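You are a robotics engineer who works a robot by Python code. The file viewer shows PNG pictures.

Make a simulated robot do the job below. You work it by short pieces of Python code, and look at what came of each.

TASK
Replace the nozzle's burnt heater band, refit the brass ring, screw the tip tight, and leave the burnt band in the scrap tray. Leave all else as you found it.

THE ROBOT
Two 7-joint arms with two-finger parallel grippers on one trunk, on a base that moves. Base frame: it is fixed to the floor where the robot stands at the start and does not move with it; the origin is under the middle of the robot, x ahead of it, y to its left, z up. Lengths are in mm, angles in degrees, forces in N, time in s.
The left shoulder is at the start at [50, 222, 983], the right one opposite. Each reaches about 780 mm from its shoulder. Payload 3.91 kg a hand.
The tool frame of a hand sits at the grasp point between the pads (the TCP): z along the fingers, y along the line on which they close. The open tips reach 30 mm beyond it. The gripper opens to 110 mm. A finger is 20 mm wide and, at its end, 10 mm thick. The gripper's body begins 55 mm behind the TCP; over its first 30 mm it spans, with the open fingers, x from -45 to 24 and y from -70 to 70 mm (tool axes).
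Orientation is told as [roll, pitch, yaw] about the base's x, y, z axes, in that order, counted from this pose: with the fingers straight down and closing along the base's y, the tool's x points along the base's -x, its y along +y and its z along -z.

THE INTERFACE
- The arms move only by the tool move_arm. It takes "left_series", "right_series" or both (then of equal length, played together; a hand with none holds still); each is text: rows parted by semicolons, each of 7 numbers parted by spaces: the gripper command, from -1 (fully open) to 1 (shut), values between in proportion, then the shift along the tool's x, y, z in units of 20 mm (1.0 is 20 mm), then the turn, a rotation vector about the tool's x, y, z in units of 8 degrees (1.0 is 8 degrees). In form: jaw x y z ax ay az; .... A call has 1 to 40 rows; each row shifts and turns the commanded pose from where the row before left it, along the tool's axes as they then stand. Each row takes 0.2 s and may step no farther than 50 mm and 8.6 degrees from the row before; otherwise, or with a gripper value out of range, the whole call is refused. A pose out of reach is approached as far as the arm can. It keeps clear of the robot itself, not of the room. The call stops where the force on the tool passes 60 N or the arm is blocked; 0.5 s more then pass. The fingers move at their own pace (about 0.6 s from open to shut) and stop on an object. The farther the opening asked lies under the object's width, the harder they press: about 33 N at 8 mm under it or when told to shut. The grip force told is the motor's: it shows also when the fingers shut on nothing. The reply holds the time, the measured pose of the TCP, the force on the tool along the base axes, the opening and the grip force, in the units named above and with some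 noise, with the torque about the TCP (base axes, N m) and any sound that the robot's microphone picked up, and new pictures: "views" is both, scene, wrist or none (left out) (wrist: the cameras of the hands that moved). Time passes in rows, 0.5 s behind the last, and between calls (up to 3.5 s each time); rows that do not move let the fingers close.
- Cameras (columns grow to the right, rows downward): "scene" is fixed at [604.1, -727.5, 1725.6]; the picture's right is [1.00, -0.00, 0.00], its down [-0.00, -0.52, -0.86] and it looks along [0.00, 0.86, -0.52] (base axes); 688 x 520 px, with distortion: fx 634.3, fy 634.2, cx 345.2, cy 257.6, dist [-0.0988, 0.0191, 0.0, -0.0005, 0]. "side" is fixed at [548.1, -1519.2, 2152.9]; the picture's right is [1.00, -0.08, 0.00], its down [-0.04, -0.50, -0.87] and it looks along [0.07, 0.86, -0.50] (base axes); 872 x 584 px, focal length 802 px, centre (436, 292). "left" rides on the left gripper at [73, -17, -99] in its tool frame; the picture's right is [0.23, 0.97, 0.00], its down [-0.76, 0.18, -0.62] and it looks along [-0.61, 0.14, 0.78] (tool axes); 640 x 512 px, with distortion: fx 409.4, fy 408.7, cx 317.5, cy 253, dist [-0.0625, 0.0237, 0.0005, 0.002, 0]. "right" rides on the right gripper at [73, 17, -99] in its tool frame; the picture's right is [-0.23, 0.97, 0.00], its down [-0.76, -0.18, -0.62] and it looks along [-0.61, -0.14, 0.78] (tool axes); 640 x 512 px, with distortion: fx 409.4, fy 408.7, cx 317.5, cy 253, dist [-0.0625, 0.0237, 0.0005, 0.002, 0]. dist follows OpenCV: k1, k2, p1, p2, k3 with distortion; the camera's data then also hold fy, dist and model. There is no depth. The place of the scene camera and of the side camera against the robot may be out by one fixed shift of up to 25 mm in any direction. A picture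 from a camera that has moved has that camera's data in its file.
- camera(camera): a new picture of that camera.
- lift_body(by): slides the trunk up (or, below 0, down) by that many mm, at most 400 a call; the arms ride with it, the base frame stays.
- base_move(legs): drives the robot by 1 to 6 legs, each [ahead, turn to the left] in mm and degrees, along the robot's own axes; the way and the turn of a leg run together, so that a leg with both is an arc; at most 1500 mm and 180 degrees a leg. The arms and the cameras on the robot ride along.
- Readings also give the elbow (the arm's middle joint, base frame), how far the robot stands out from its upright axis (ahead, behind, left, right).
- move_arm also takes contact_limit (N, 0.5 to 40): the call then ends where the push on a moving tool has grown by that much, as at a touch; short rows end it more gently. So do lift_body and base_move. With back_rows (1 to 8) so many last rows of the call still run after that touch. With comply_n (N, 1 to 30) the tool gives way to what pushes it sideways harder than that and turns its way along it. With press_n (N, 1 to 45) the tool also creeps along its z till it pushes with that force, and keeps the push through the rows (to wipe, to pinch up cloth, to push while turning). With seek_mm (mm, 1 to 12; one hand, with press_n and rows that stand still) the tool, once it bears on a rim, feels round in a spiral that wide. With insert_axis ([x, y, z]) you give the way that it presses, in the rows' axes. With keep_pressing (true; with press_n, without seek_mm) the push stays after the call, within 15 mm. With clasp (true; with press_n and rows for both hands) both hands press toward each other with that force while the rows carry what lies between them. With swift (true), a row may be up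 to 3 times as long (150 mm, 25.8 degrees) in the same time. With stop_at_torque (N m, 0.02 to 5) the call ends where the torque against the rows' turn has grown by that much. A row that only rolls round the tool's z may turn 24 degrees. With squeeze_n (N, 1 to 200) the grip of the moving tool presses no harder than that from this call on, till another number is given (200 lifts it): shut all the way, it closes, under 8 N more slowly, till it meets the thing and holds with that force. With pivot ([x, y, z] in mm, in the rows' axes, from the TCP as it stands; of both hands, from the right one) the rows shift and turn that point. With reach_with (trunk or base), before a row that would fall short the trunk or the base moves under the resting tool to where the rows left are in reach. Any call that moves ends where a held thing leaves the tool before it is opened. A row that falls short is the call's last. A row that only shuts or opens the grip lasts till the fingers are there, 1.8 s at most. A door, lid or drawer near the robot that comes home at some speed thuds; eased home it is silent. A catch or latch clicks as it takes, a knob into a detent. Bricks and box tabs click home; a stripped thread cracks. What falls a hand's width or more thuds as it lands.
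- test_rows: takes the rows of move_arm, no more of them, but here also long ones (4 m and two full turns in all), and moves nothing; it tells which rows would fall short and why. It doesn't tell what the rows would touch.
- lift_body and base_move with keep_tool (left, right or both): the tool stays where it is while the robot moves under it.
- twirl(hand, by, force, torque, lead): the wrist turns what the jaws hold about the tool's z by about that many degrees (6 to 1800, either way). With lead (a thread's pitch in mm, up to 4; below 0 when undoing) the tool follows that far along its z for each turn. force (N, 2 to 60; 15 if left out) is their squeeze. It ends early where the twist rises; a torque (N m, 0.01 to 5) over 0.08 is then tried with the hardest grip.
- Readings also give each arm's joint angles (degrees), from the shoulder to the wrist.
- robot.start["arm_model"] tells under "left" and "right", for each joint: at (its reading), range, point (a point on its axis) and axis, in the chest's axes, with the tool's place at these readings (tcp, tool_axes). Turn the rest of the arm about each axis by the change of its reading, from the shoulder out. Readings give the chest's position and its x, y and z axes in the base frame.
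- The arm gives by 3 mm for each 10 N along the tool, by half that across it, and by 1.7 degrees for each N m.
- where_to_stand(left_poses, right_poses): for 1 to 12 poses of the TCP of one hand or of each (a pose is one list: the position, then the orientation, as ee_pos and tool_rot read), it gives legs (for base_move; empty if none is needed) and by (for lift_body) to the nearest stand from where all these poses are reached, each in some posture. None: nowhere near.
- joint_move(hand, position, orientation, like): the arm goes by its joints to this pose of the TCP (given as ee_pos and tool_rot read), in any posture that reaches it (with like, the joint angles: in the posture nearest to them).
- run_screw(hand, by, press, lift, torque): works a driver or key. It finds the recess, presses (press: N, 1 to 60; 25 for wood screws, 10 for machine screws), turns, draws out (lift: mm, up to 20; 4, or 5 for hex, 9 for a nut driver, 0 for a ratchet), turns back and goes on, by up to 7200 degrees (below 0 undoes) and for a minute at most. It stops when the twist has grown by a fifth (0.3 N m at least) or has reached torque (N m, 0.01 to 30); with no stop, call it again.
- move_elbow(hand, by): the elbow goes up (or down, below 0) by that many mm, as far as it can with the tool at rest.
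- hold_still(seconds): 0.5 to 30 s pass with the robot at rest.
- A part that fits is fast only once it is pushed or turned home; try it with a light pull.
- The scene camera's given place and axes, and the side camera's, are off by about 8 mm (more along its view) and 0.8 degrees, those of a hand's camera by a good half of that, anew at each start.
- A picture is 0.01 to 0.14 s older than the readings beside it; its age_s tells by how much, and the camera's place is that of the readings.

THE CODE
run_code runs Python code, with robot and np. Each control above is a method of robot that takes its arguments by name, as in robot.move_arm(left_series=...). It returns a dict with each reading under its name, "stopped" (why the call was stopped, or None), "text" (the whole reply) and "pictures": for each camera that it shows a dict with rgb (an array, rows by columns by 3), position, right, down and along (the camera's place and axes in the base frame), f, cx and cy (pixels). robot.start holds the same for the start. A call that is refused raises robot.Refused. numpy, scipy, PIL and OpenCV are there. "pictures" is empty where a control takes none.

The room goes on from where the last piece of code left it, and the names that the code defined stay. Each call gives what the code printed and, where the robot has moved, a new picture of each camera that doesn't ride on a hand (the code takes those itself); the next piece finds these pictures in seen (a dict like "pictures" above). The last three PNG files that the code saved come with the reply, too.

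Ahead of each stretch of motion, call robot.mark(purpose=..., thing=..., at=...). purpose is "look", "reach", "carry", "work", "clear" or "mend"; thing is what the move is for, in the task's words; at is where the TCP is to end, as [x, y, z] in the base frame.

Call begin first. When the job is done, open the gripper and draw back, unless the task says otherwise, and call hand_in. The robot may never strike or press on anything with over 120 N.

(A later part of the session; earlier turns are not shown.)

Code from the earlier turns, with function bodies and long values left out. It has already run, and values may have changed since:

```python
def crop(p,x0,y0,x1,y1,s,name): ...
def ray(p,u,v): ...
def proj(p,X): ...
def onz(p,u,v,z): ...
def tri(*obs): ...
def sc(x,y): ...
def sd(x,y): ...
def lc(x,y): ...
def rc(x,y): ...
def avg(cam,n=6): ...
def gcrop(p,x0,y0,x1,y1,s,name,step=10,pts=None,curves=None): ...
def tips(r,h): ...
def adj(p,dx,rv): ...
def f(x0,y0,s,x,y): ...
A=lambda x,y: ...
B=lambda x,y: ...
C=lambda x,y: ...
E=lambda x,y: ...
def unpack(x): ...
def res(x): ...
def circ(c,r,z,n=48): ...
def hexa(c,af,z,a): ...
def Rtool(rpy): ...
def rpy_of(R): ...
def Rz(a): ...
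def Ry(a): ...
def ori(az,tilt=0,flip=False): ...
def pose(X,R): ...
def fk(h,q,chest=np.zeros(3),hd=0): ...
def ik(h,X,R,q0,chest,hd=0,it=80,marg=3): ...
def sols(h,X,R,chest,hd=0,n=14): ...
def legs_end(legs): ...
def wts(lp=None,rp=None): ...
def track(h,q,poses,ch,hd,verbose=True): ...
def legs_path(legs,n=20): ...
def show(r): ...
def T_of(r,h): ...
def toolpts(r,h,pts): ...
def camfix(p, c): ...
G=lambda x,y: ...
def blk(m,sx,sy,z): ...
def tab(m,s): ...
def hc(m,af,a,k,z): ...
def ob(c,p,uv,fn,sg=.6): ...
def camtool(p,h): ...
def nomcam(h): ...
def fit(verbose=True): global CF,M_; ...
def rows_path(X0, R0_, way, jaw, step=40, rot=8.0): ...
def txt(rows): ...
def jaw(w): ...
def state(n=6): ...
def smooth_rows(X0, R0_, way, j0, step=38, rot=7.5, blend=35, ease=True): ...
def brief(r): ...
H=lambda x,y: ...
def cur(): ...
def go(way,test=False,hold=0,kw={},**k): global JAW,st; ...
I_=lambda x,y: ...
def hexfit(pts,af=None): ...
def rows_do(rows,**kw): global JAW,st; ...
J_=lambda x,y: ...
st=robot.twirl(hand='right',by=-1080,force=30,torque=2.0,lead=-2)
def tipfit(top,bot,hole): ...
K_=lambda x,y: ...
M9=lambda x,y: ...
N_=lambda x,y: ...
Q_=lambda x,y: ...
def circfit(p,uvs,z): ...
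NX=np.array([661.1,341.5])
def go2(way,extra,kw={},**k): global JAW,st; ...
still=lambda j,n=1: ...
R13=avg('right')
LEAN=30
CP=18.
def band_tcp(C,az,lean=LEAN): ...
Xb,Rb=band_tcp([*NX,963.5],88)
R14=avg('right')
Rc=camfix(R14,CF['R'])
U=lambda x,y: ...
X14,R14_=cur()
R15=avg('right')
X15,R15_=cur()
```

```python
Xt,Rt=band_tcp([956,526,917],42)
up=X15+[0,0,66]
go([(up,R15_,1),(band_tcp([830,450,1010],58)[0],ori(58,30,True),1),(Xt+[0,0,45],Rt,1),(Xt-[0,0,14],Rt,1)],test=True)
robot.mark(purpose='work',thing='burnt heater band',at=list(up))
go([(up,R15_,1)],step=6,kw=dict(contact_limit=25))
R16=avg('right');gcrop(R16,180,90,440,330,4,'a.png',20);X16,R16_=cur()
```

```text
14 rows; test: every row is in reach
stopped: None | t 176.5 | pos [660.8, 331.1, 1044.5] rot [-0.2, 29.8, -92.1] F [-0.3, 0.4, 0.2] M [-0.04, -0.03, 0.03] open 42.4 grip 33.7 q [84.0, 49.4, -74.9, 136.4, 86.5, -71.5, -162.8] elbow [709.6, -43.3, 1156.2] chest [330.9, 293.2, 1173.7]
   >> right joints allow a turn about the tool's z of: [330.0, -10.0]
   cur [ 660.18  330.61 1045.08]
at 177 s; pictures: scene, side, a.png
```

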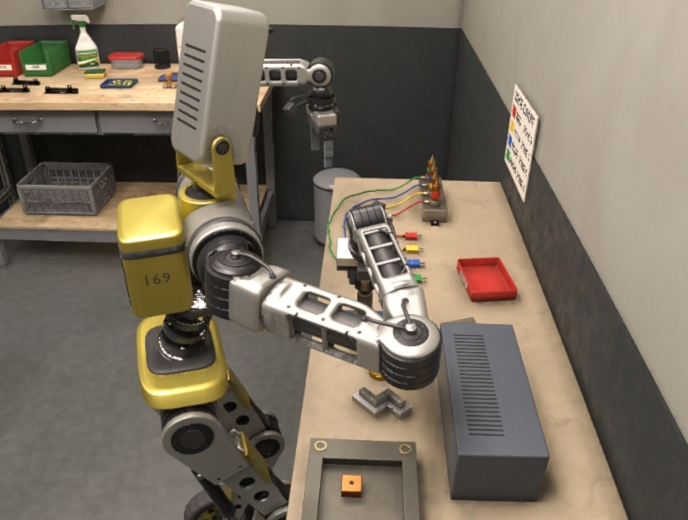

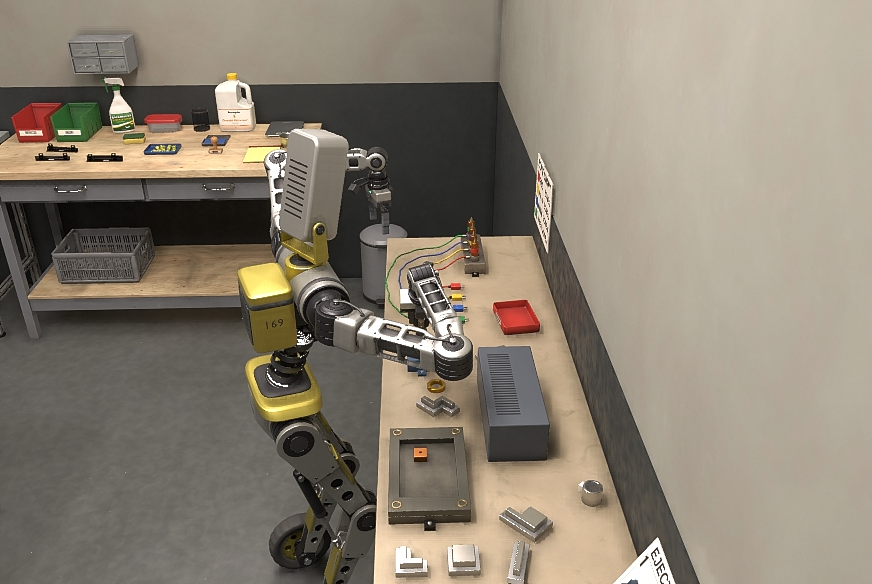

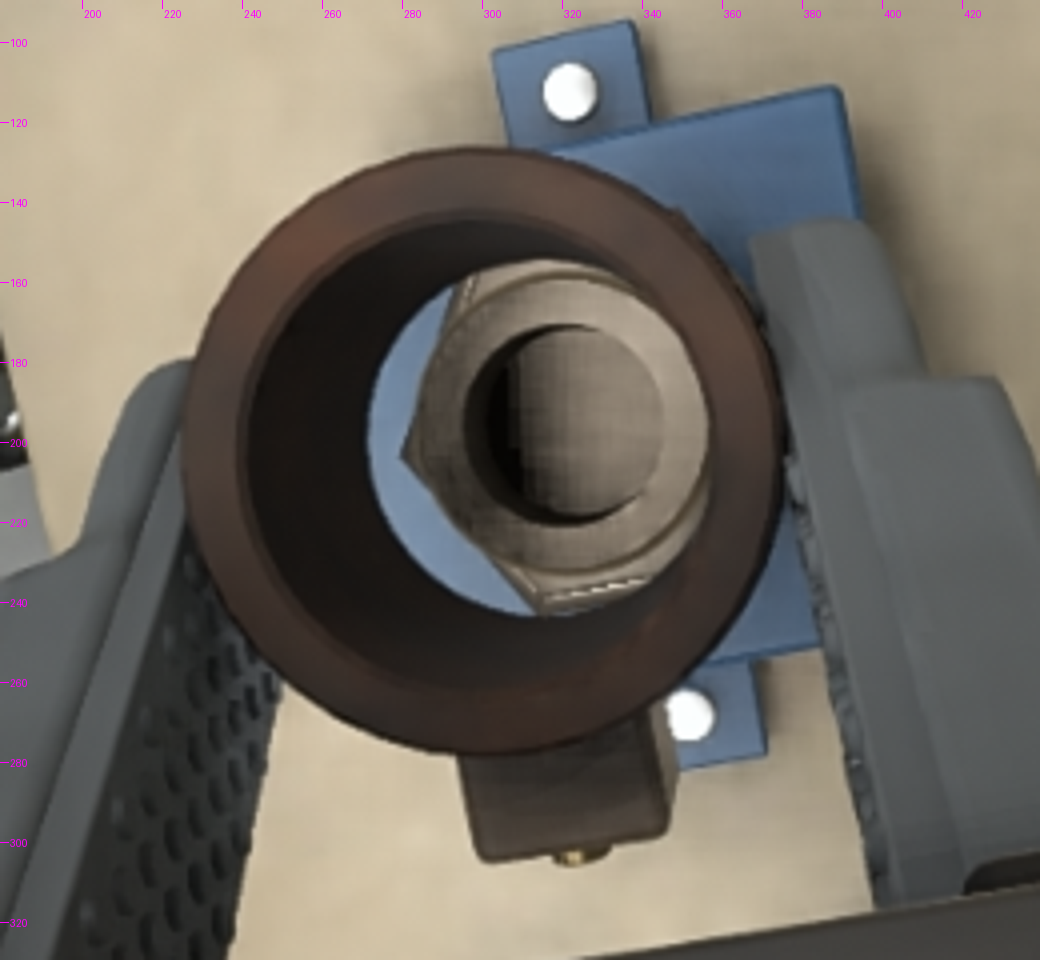

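```python
robot.mark(purpose='carry',thing='burnt heater band',at=list(Xt-[0,0,12]))
go([(band_tcp([830,450,1020],58)[0],ori(58,30,True),1),(Xt+[0,0,45],Rt,1),(Xt,Rt,1)],step=36,blend=35)
R17=avg('right');crop(R17,0,0,640,512,1.8,'right.png')
```

```text
stopped: None | t 179.5 | pos [950.9, 521.2, 930.3] rot [0.2, 30.3, -137.7] F [0.0, 0.3, -0.7] M [-0.01, -0.01, 0.02] open 42.4 grip 33.0 q [78.6, -4.0, -81.7, 36.7, 66.3, -57.3, -161.1] elbow [708.7, 223.8, 1117.4] chest [331.0, 293.4, 1174.2]
   >> right joints allow a turn about the tool's z of: [340.0, -10.0]
   cur [951.13 521.55 931.02]
at 180 s; pictures: scene, side, right.png
```

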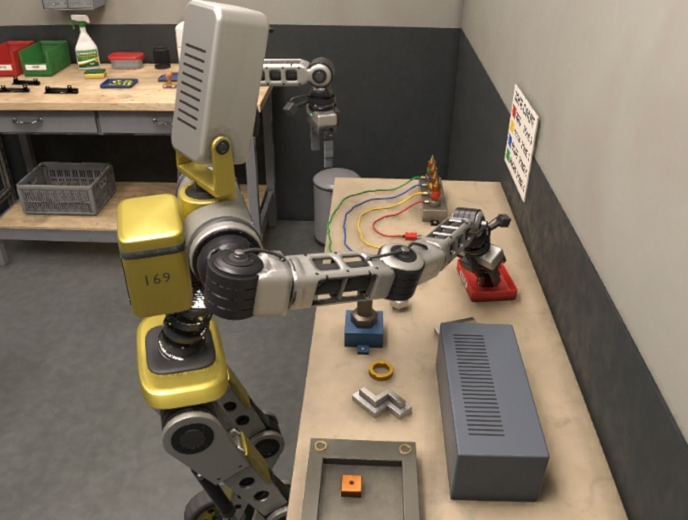

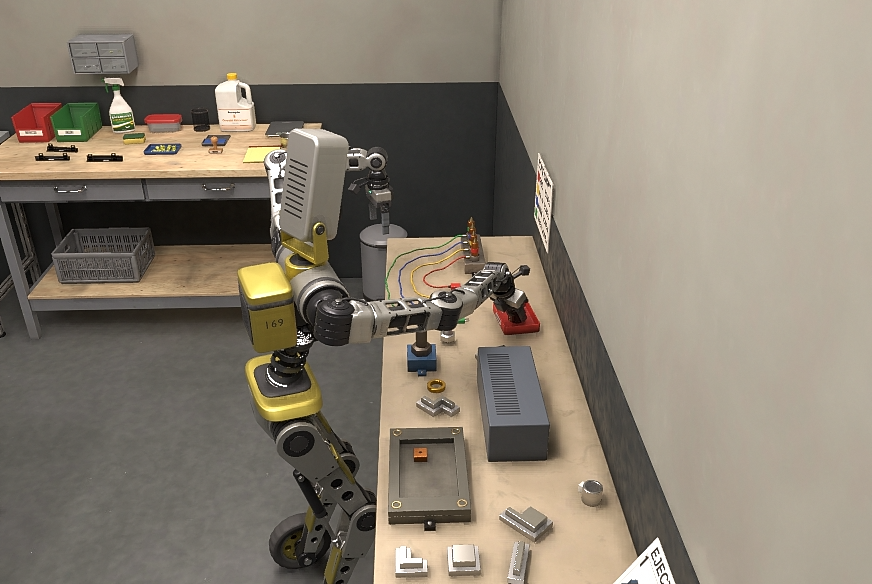

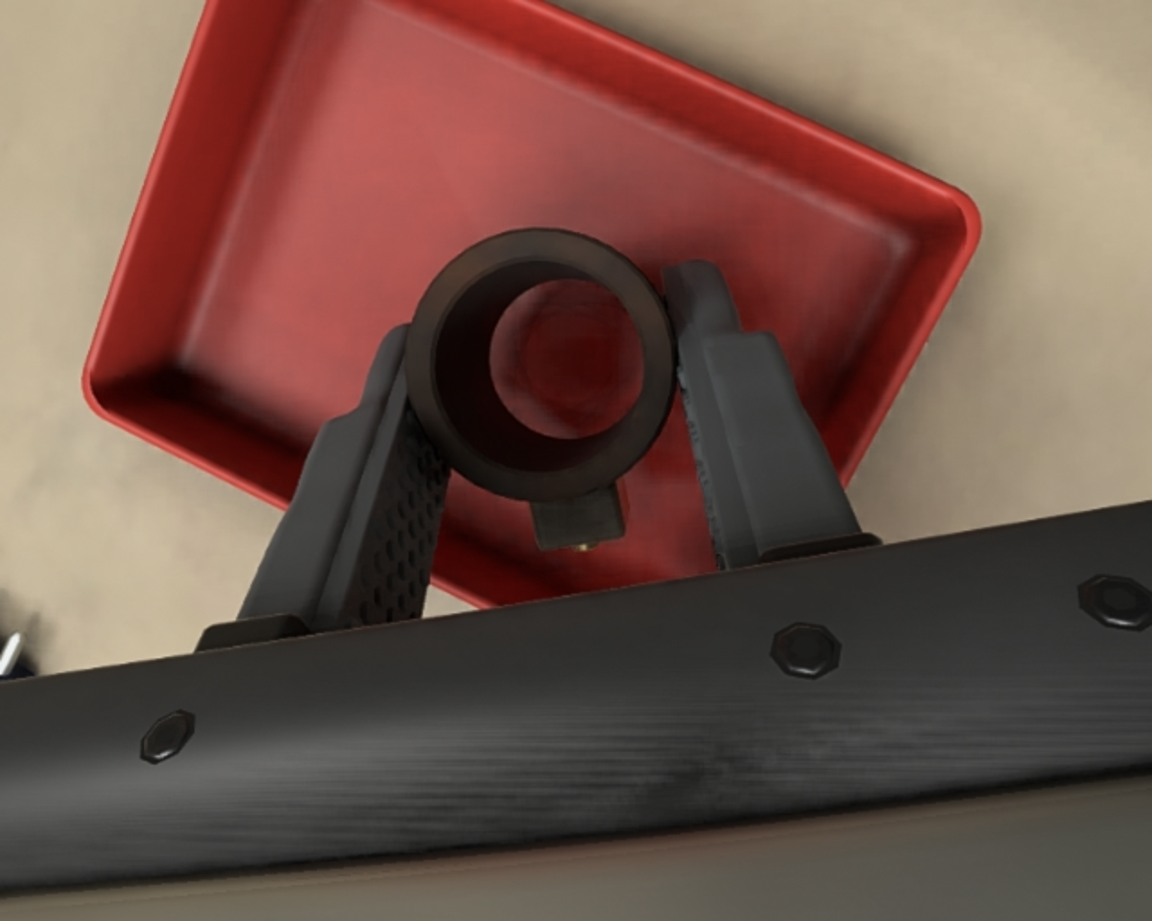

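```python
def wrow(j,d):
    X,R=T_of(st,'right');return [j,*(R.T@np.array(d,float)/20),0,0,0]
rows_do([wrow(1,[0,0,-2.5])]*2+[wrow(1,[0,0,-1.5])]*8,contact_limit=4)
if st['stopped']:
    robot.mark(purpose='clear',thing='burnt heater band',at=[935,500,1060])
    rows_do(still(jaw(46))+still(jaw(58)))
R18=avg('right');crop(R18,0,0,640,512,1.8,'right.png')
D18=avg('side');Dc=camfix(D18,CF['D'])
for uv in ((605.5,460),(628,529)): print('back edge',onz(Dc,*uv,881.5))
print('top',circfit(Dc,[f(560,460,12,*a) for a in((395,240),(277,315),(516,335),(400,402))],923))
print('block',onz(Dc,*f(560,460,12,240,275),918))
```

```text
stopped: stopped in row 9 (right hand): the force on the tool changed by as much as was asked; the commanded pose now lies on the row's line, as far along as the tool got | t 181.9 | pos [948.9, 521.2, 921.1] rot [0.2, 30.3, -137.7] F [0.0, 0.8, 0.2] M [0.01, 0.02, 0.02] open 42.4 grip 33.4 q [77.5, -4.4, -81.8, 36.0, 65.8, -56.2, -161.3] elbow [707.6, 225.8, 1115.4] chest [330.9, 293.3, 1174.1]
   >> right joints allow a turn about the tool's z of: [350.0, -10.0]
   >> stopped in row 9 (right hand): the force on the tool changed by as much as was asked; the commanded pose now lies on the row's line, as far along as the tool got
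   cur [949.23 521.05 920.77]
stopped: None | t 182.7 | pos [949.0, 521.2, 921.1] rot [0.1, 30.3, -137.7] F [-0.4, -0.5, -0.3] M [0.01, -0.01, -0.01] open 58.1 grip 0.0 q [77.5, -4.4, -81.8, 36.0, 65.8, -56.2, -161.3] elbow [707.6, 225.8, 1115.4] chest [331.0, 293.3, 1174.1]
   >> right joints allow a turn about the tool's z of: [350.0, -10.0]
   cur [949.27 521.11 920.73]
back edge [1069.04  -92.06  881.5 ]
back edge [1059.33 -309.89  881.5 ]
top (array([1001.3 , -220.35,   21.43]), np.float64(0.09))
block [ 977.46 -201.28  918.  ]
at 183 s; pictures: scene, side, right.png
```

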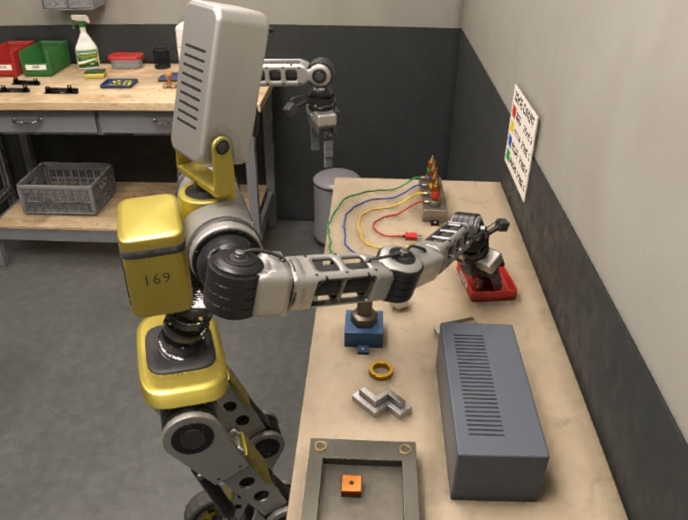

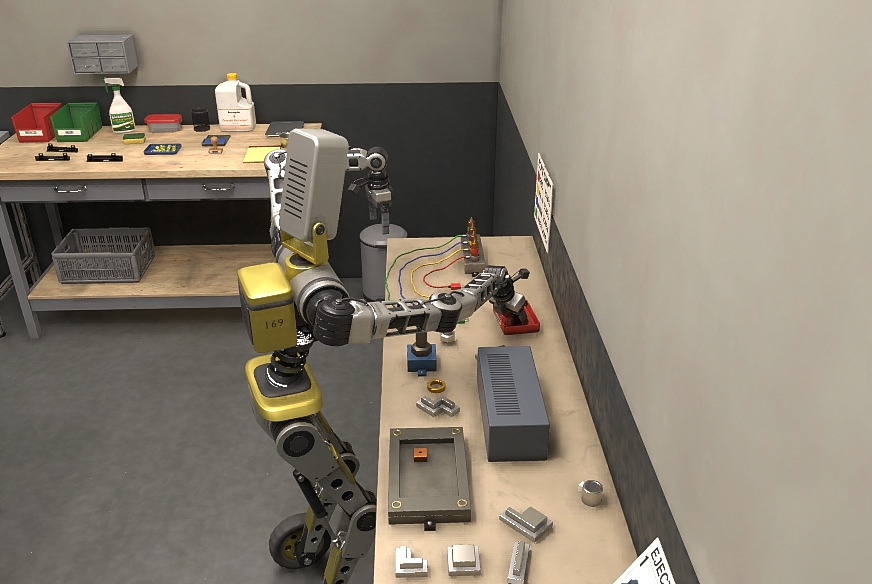

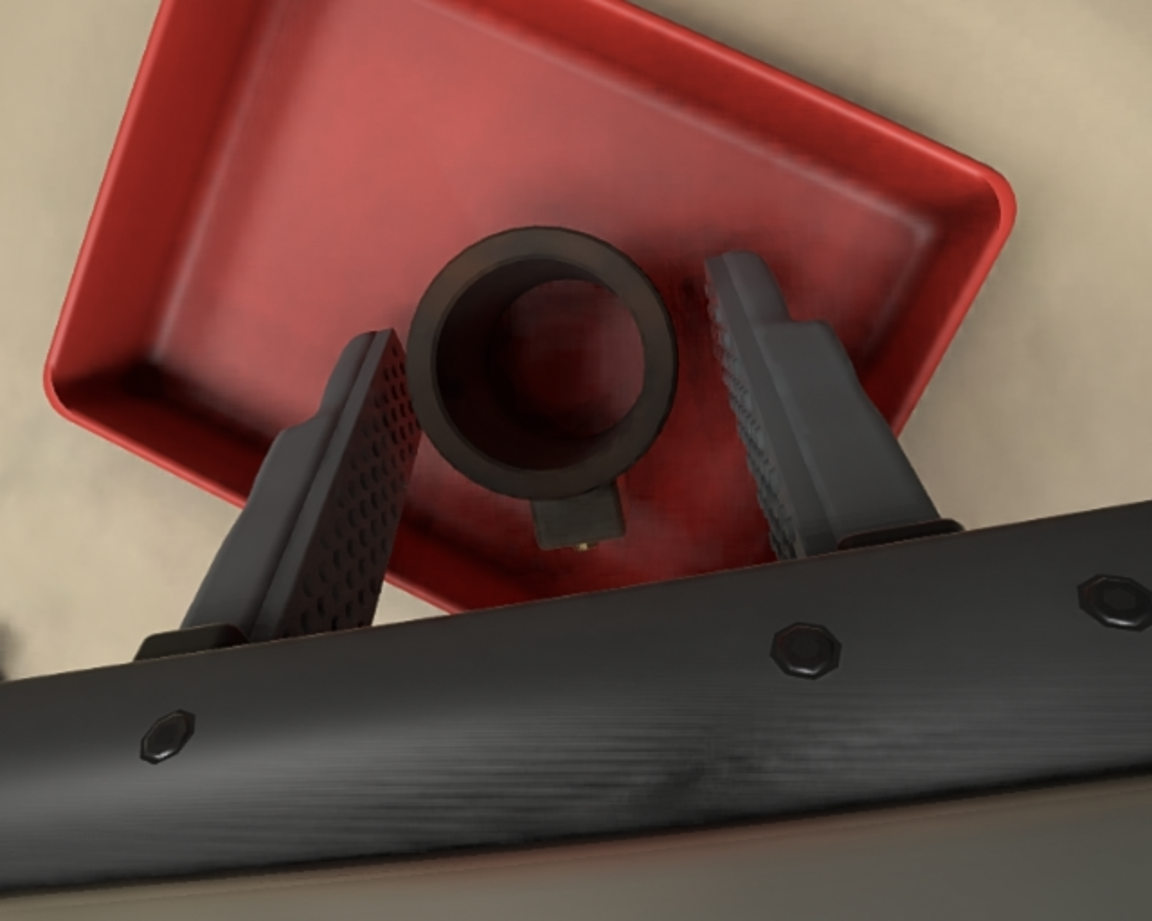

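```python
X,R=cur();NBC=np.array([1001.3,-220.3,902.5])
Xn,Rn=band_tcp(NBC,-35)
way=[(X+[-12,-11,55],R,jaw(58)),([930,380,1075],ori(30,30,True),jaw(66)),([950,100,1095],ori(0,30,True),jaw(74)),([975,-170,1075],ori(-30,30,True),jaw(76)),(Xn+[-8,6,55],Rn,jaw(76))]
ch=np.array(st['chest position'])
track('right',np.array(st['right_joint angles']),[(str(i),w[0],w[1]) for i,w in enumerate(way)]+[('grasp',Xn,Rn)],ch,17.68)
robot.mark(purpose='reach',thing='new heater band',at=list(Xn))
go(way,step=42,blend=60)
R19=avg('right');crop(R19,0,0,640,512,1.8,'right.png')
```

```text
0        [  82.    2.  -81.   50.   66.  -64. -155.] err 0.0 0.1 elbow [ 726.  194. 1136.] 1115
1        [  90.   26.  -77.   81.   68.  -80. -138.] err 0.2 0.3 elbow [ 743.   70. 1178.] 1139
2        [  90.   64.  -74.   97.   69.  -86. -131.] err 0.0 0.0 elbow [ 667. -104. 1180.] 1178
3        [  88.   78.  -74.   70.   66.  -80. -141.] err 0.0 0.0 elbow [ 612. -151. 1177.] 1177
4        [  77.   75.  -79.   60.   68.  -63. -138.] err 0.2 0.2 elbow [ 620. -145. 1156.] 1156
grasp    [  71.   71.  -81.   52.   71.  -55. -139.] err 0.1 0.1 elbow [ 634. -132. 1139.] 1139
stopped: None | t 187.6 | pos [986.1, -209.4, 973.7] rot [0.2, 29.9, 144.9] F [-0.3, -0.4, 1.0] M [0.0, 0.0, -0.01] open 75.0 grip 0.2 q [72.8, 74.8, -73.8, 59.3, 67.1, -64.1, -138.5] elbow [620.1, -146.1, 1155.6] chest [330.7, 293.4, 1176.3]
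   >> right joints allow a turn about the tool's z of: [310.0, -30.0]
   cur [ 986.96 -210.73  973.72]
at 188 s; pictures: scene, side, right.png
```

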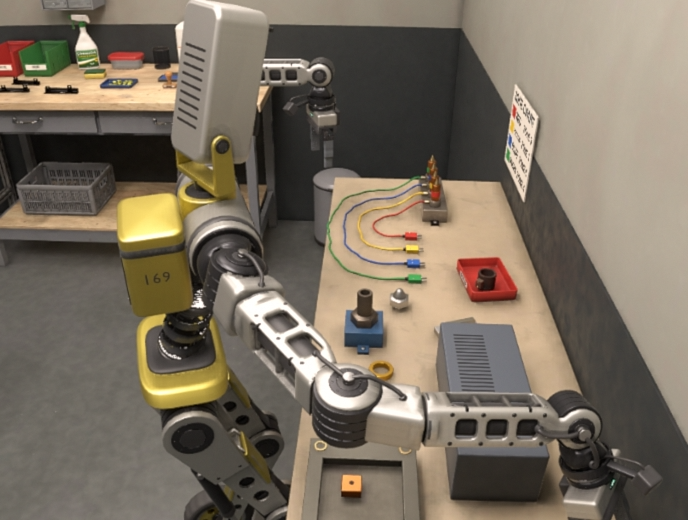

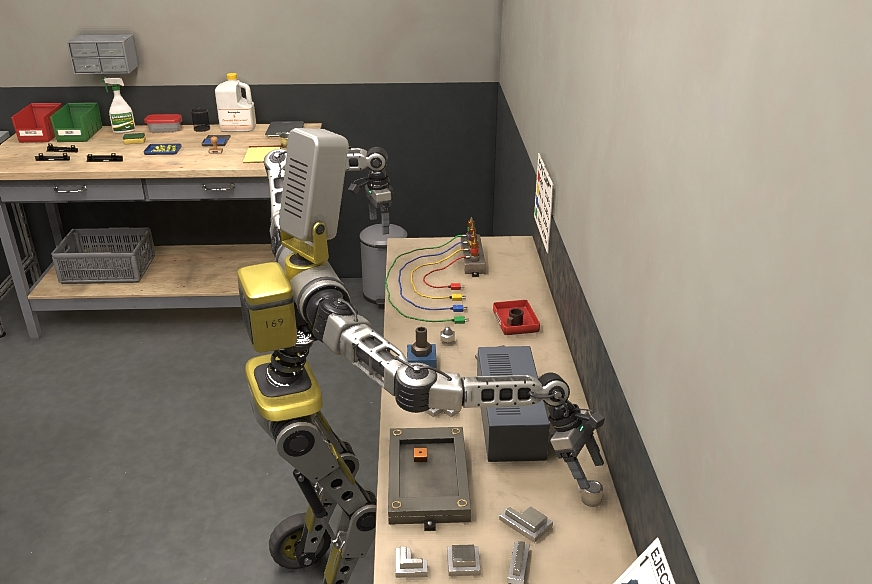

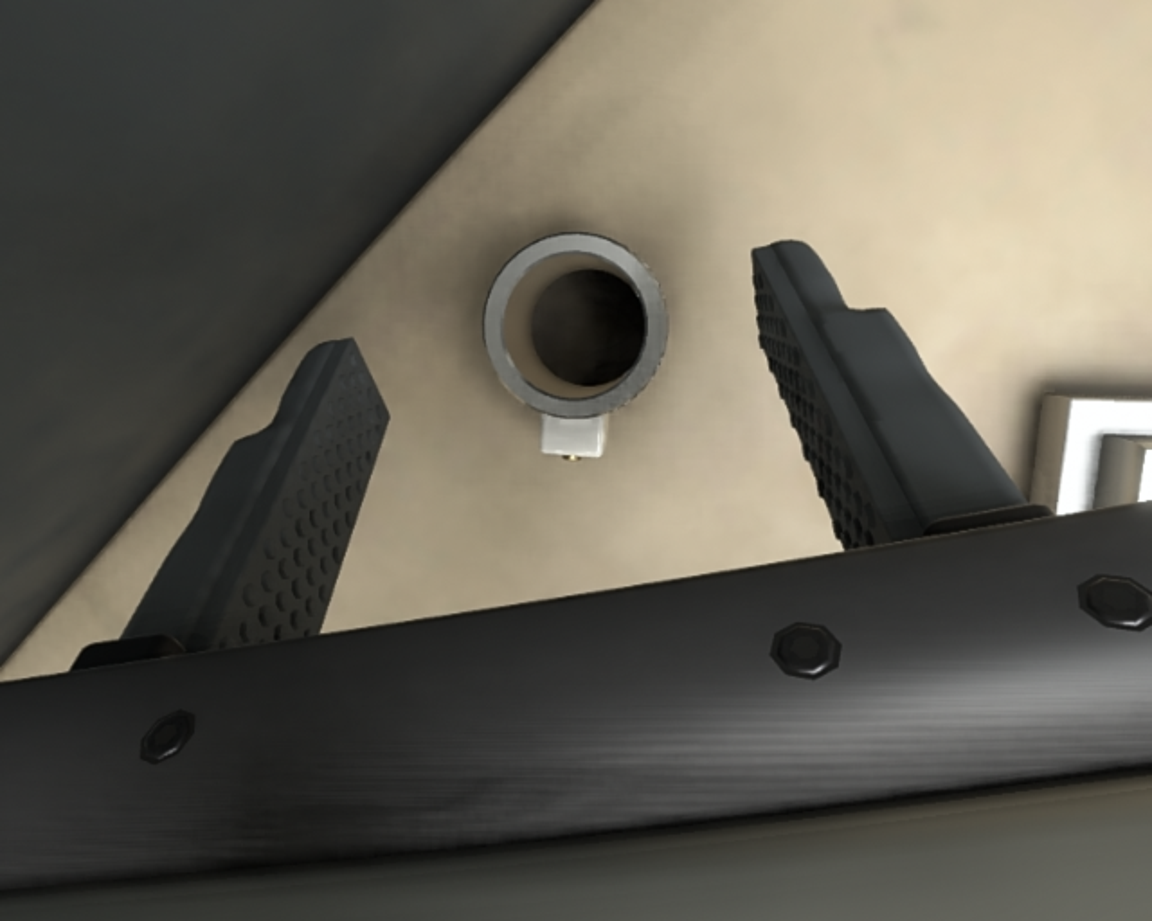

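```python
Rc=camfix(R19,CF['R'])
gcrop(Rc,250,110,390,270,7,'a.png',10)
print('new out',circfit(Rc,[U(*a) for a in((575,232),(483,325),(669,325),(575,419))],923),'in',circfit(Rc,[U(*a) for a in((575,250),(501,325),(648,325),(575,399))],923),'bottom in',circfit(Rc,[U(*a) for a in((588,269),(531,328),(588,386))],882))
c=circfit(Rc,[U(*a) for a in((575,232),(483,325),(669,325),(575,419))],923)[0]
b=onz(Rc,*U(571,455),918);print('block az',np.degrees(np.arctan2(b[1]-c[1],b[0]-c[0])))
Rc16=camfix(R16,CF['R']);W=lambda x,y:f(180,90,4,x,y);z16=X16[2]-X15[2]
print('old out',circfit(Rc16,[W(*a) for a in((475,146),(181,440),(784,440),(480,755))],983+z16),'in',circfit(Rc16,[W(*a) for a in((475,210),(237,450),(475,692))],983+z16),'bottom in',circfit(Rc16,[W(*a) for a in((545,259),(368,435),(540,616))],941.5+z16),'barrel bore',circfit(Rc16,[W(*a) for a in((565,324),(464,425),(665,425),(565,526))],995))
Rc18=camfix(R18,CF['R'])
print('old in tray',circfit(Rc18,[U(*a) for a in((540,226),(407,362),(678,362),(540,499))],926))
print('wall',onz(Rc,*U(595,0),881.5),onz(Rc,*U(0,668),881.5))
```

```text
new out (array([1000.86, -222.55,   20.82]), np.float64(0.1)) in (array([1001.26, -222.64,   16.51]), np.float64(0.01)) bottom in (array([1001.27, -222.41,   16.14]), np.float64(0.0))
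block az 130.80561980413282
old out (array([659.81, 340.32,  20.72]), np.float64(0.05)) in (array([659.47, 340.57,  16.35]), np.float64(0.0)) bottom in (array([659.48, 340.23,  16.52]), np.float64(0.0)) barrel bore (array([660.25, 341.05,  10.18]), np.float64(0.03))
old in tray (array([957.63, 527.96,  20.47]), np.float64(0.07))
wall [1059.75 -286.18  881.5 ] [1070.59   -0.22  881.5 ]
at 188 s; pictures: a.png
```

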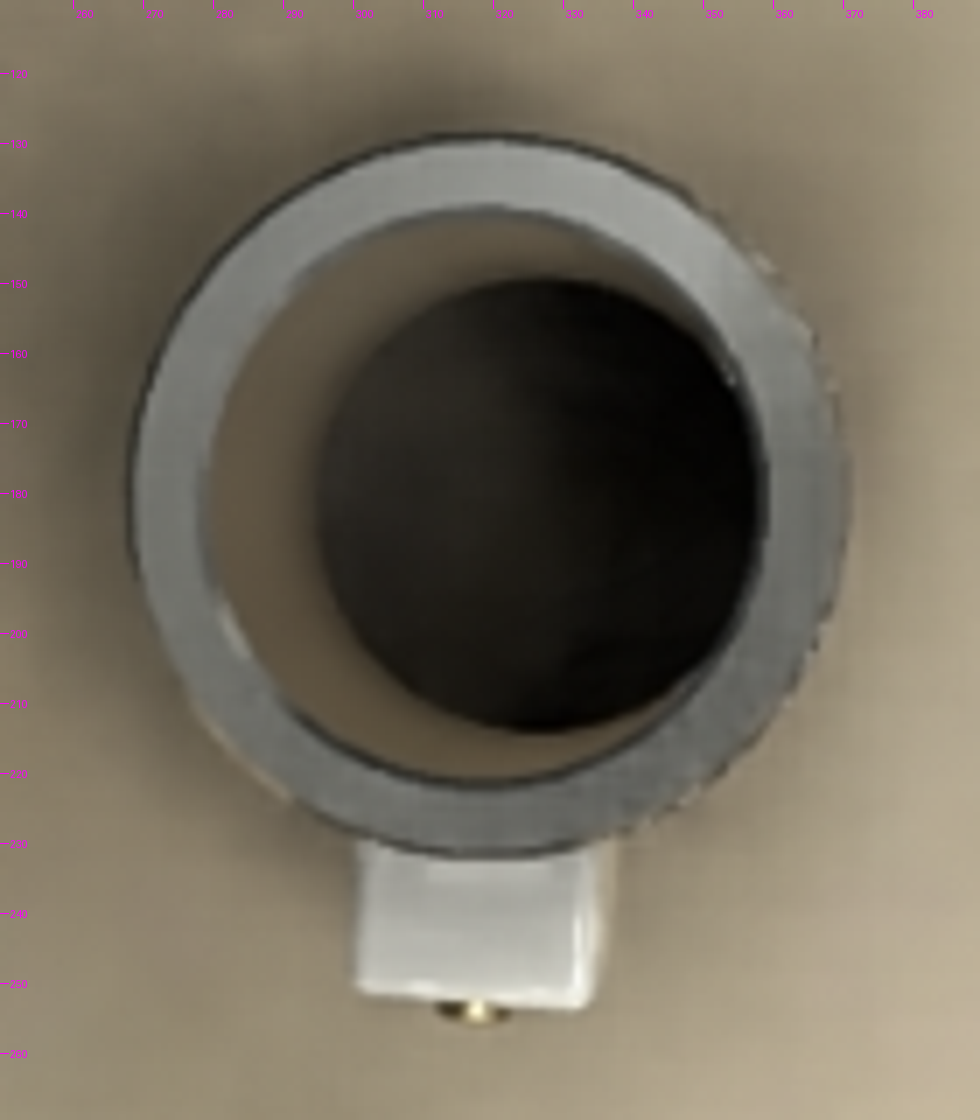

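```python
Xn,Rn=band_tcp([1001.1,-222.5,903.5],-47)
go([(Xn+[-3,3,22],Rn,jaw(66)),(Xn,Rn,jaw(58))],step=16,blend=12,rot=5)
R20=avg('right');gcrop(R20,180,90,440,330,4,'a.png',20);X20,R20_=cur();print('contact',X20+CP*R20_[:,2])
```

```text
stopped: None | t 189.4 | pos [993.0, -213.1, 918.3] rot [-0.1, 29.8, 133.1] F [0.2, -0.6, -0.6] M [0.02, 0.0, 0.01] open 57.9 grip 0.1 q [72.7, 68.3, -82.6, 50.4, 66.3, -59.8, -125.1] elbow [643.4, -123.2, 1137.4] chest [330.4, 294.6, 1172.3]
   >> right joints allow a turn about the tool's z of: [300.0, -40.0]
   cur [ 993.31 -214.52  918.57]
contact [ 999.45 -221.03  902.95]
at 189 s; pictures: scene, side, a.png
```

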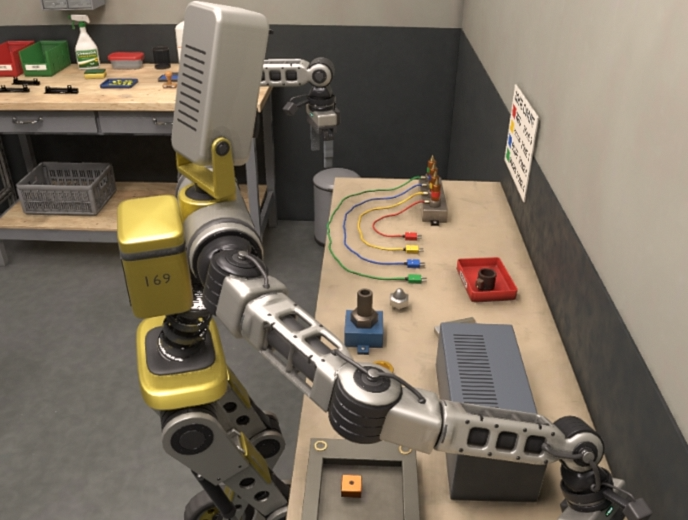

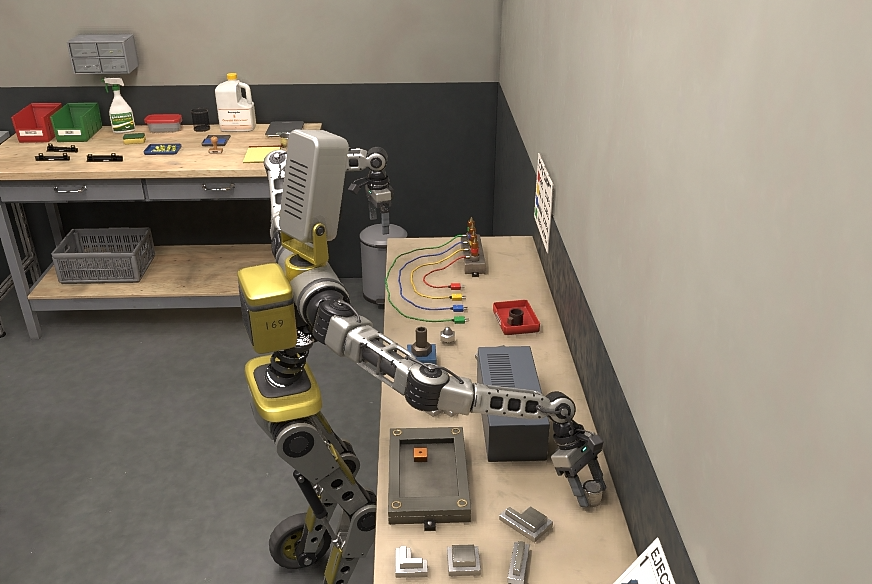

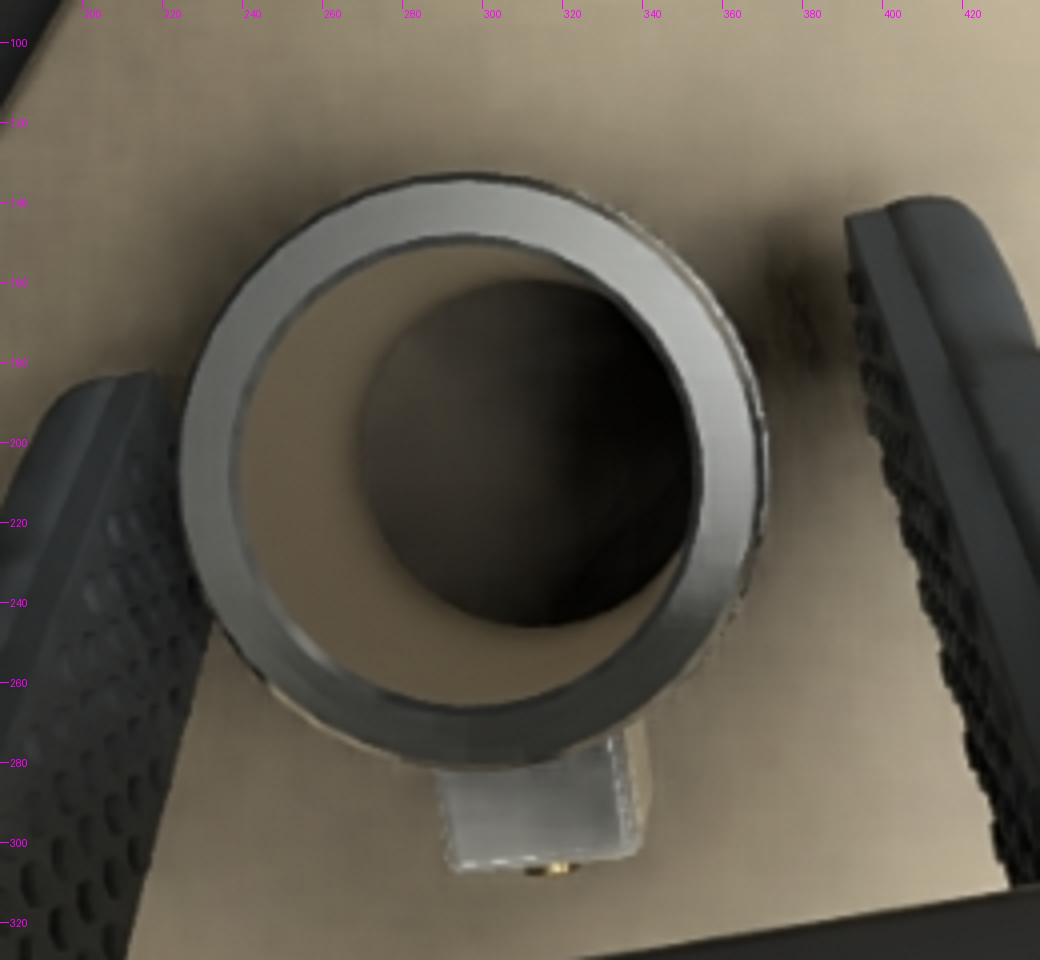

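```python
rows_do(still(jaw(47))+still(1,3))
R21=avg('right');X21,R21_=cur()
if 40<st['right_opening']<45:
    Xa=np.array([660.9,331.8,1043.]);Ra=ori(88,29.8,True)
    way=[(X21+[-8,8,100],ori(-45,29.8,True),1),([935,-120,1088],ori(-25,29.8,True),1),([830,150,1088],ori(35,29.8,True),1),([690,310,1075],ori(82,29.8,True),1),(Xa,Ra,1)]
    robot.mark(purpose='carry',thing='new heater band',at=[660.9,331.5,978])
    go(way,step=40,blend=45)
R22=avg('right');gcrop(R22,180,90,440,330,4,'a.png',20);X22,R22_=cur()
```

```text
stopped: None | t 190.3 | pos [992.9, -213.2, 918.3] rot [-0.1, 29.8, 133.1] F [-0.6, -0.8, 0.4] M [0.02, -0.02, 0.01] open 42.2 grip 32.5 q [72.7, 68.4, -82.6, 50.4, 66.3, -59.8, -125.1] elbow [643.4, -123.2, 1137.4] chest [330.5, 294.6, 1172.3]
   >> right joints allow a turn about the tool's z of: [300.0, -40.0]
   cur [ 993.26 -214.57  918.57]
stopped: None | t 195.3 | pos [661.4, 333.2, 1041.2] rot [0.6, 29.6, -91.7] F [0.4, 0.1, -1.0] M [-0.01, 0.0, -0.01] open 42.2 grip 32.7 q [84.6, 48.8, -77.3, 136.2, 84.6, -70.4, -162.2] elbow [708.1, -37.5, 1158.9] chest [332.0, 295.1, 1176.5]
   >> right joints allow a turn about the tool's z of: [330.0, -10.0]
   cur [ 661.66  333.47 1040.21]
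at 195 s; pictures: scene, side, a.png
```

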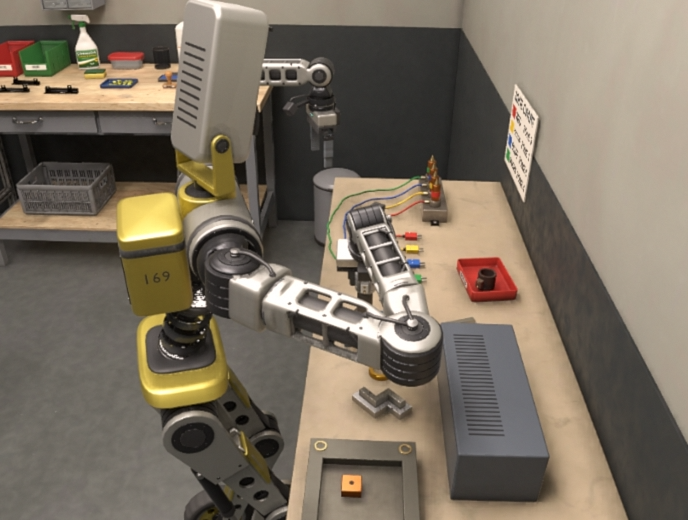

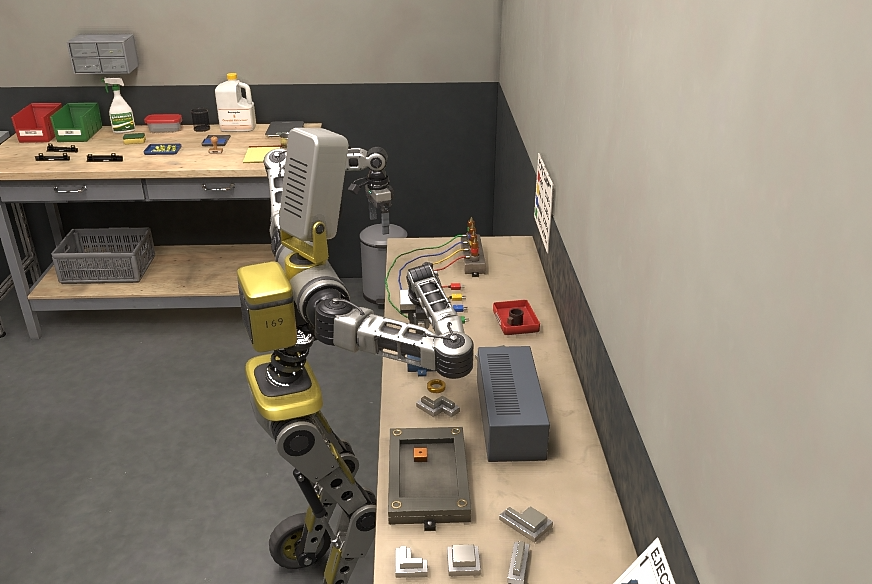

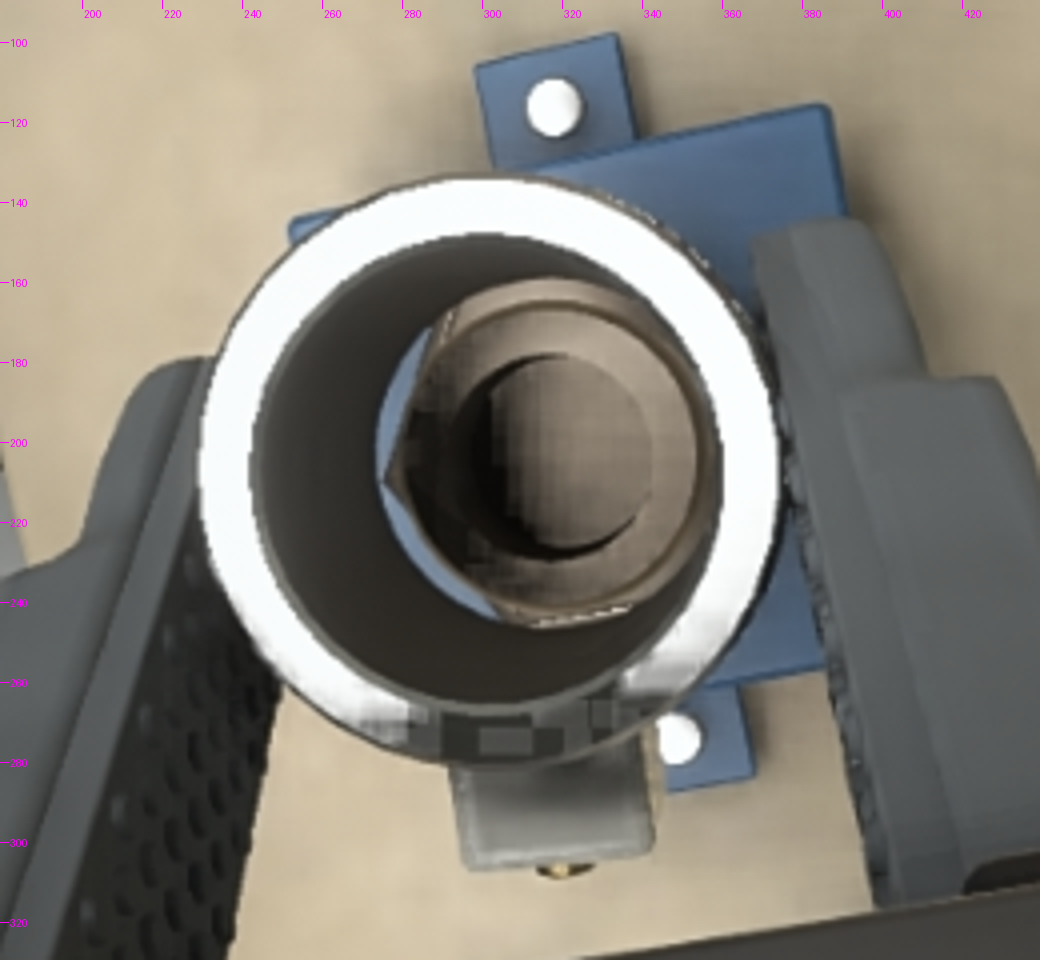

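```python
Rc=camfix(R22,CF['R']);zb=881.5+X22[2]-X21[2];print('band bottom z',zb)
bo=circfit(Rc,[W(*a) for a in((550,277),(376,450),(545,628),(430,328),(497,621))],zb)
to=circfit(Rc,[W(*a) for a in((490,232),(249,465),(724,465),(490,713))],zb+40)
ba=circfit(Rc,[W(*a) for a in((552,354),(452,458),(654,458),(552,561))],995)
bb=circfit(Rc,[W(*a) for a in((550,304),(697,455),(550,607))],995)
print(bo,to,ba,bb)
print('band axis now',(R22_@R21_.T)@[0,0,1])
```

```text
band bottom z 1003.1370139914349
(array([662.4 , 341.86,  16.21]), np.float64(0.11)) (array([662.  , 342.35,  16.46]), np.float64(0.02)) (array([661.78, 341.38,   9.98]), np.float64(0.09)) (array([661.12, 341.64,  14.74]), np.float64(0.0))
band axis now [-0.01  0.    1.  ]
at 195 s; pictures: none, as the robot has not moved
```

```python
Rd=ori(88,29.8,True)
cb=np.array([*bo[0][:2],zb]);tb=R22_.T@(cb-X22)   # band's bottom middle in the tool
X1=np.array([ba[0][0],ba[0][1],zb-4])-Rd@tb
print(X1-X22)
rows=rows_path(X22,R22_,[(X1,Rd)],1,step=3)+rows_path(X1,Rd,[(X1-[0,0,12],Rd)],1,step=3)+rows_path(X1,Rd,[(X1-[0,0,40],Rd)],1,step=5)+rows_path(X1,Rd,[(X1-[0,0,10],Rd)],1,step=1.7)
robot.mark(purpose='work',thing='new heater band',at=[660.9,332.5,978])
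rows_do(rows,contact_limit=7)
R23=avg('right');gcrop(R23,180,90,440,330,4,'a.png',20);X23,R23_=cur();print('band bottom',X23+R23_@tb)
```

```text
[-0.29 -0.62 -4.03]
stopped: stopped in row 20 (right hand): the force on the tool changed by as much as was asked; the commanded pose now lies on the row's line, as far along as the tool got | t 199.9 | pos [660.4, 333.4, 979.7] rot [0.0, 29.9, -92.1] F [0.4, 0.0, 0.3] M [0.0, 0.04, 0.01] open 42.2 grip 33.6 q [76.1, 49.8, -83.2, 136.2, 72.7, -65.0, -163.1] elbow [704.3, -44.8, 1129.2] chest [331.9, 295.1, 1176.4]
   >> right joints allow a turn about the tool's z of: [360.0, -10.0]
   >> stopped in row 20 (right hand): the force on the tool changed by as much as was asked; the commanded pose now lies on the row's line, as far along as the tool got
   cur [660.96 333.67 980.24]
band bottom [661.38 342.27 943.22]
at 200 s; pictures: scene, side, a.png
```

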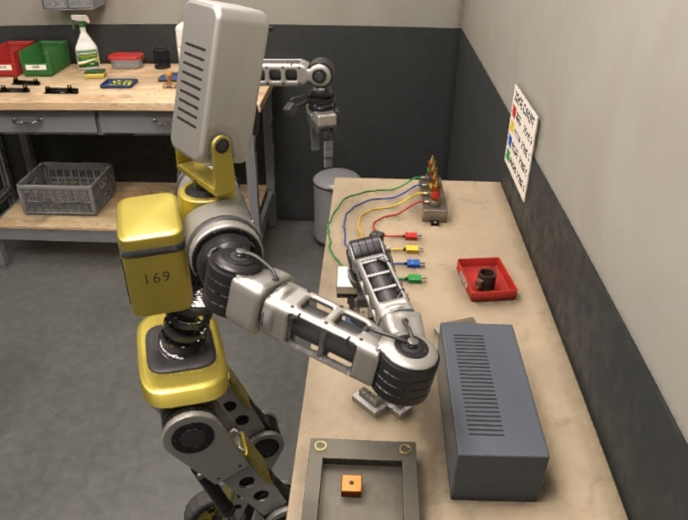

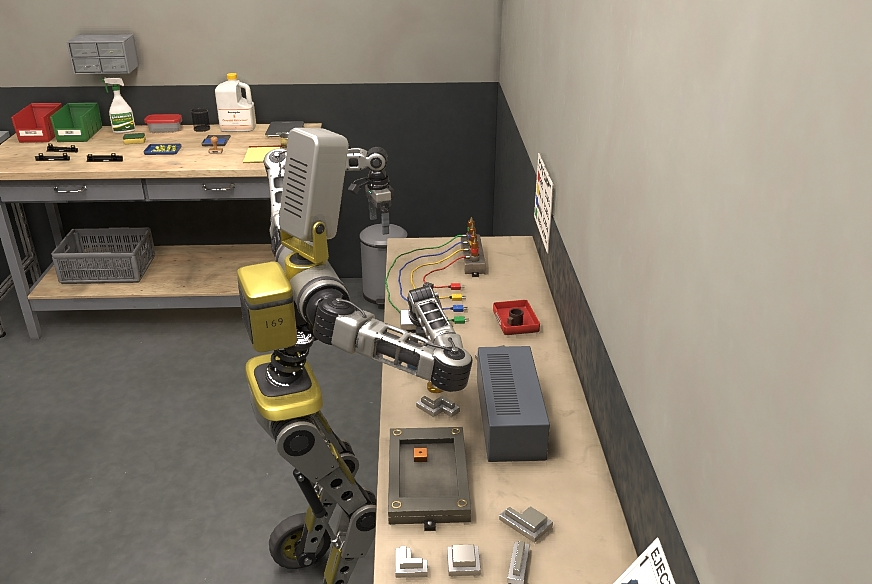

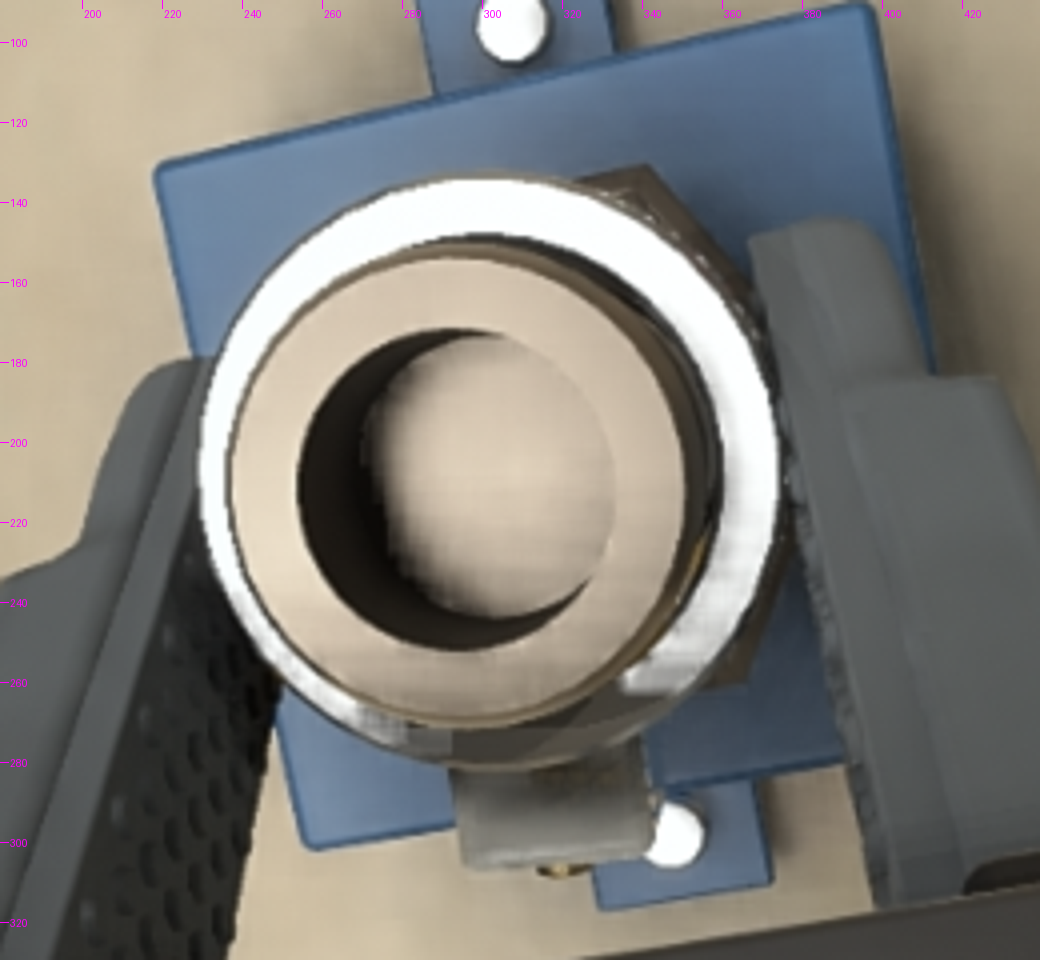

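```python
robot.mark(purpose='clear',thing='new heater band',at=[661,318,998])
rows_do(still(jaw(47))+still(jaw(64)))
R24=avg('right');gcrop(R24,180,90,440,330,4,'b.png',20)
X,R=cur()
robot.mark(purpose='reach',thing='brass ring',at=[692.5,225.6,913.5])
go([(X+[0,-14,18],R,jaw(70)),([665,286,1015],ori(86,21,True),jaw(70)),([691,229,972],ori(71,2,True),jaw(68)),([692.4,225.4,930],ori(250),jaw(64))],step=26,blend=22)
R25=avg('right');gcrop(R25,180,60,440,300,4,'a.png',20);X25,R25_=cur()
```

```text
stopped: None | t 200.8 | pos [659.9, 333.5, 979.8] rot [-0.6, 29.9, -92.4] F [0.7, -0.4, -0.1] M [-0.01, -0.03, -0.02] open 64.4 grip 0.0 q [76.0, 49.8, -83.1, 136.0, 73.2, -64.9, -163.3] elbow [704.3, -44.8, 1129.2] chest [331.9, 295.1, 1176.5]
   >> right joints allow a turn about the tool's z of: [360.0, -10.0]
   cur [659.75 333.84 980.02]
stopped: None | t 203.3 | pos [694.5, 223.9, 930.9] rot [0.2, -0.3, -110.1] F [-0.2, 0.0, -0.8] M [-0.03, -0.02, 0.0] open 64.0 grip 0.0 q [78.1, 53.8, -89.8, 130.0, 78.5, -87.6, -155.8] elbow [692.3, -64.3, 1137.0] chest [332.0, 295.1, 1176.5]
   >> right joints allow a turn about the tool's z of: [330.0, -10.0]
   cur [694.36 223.86 930.56]
at 203 s; pictures: scene, side, b.png, a.png
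```

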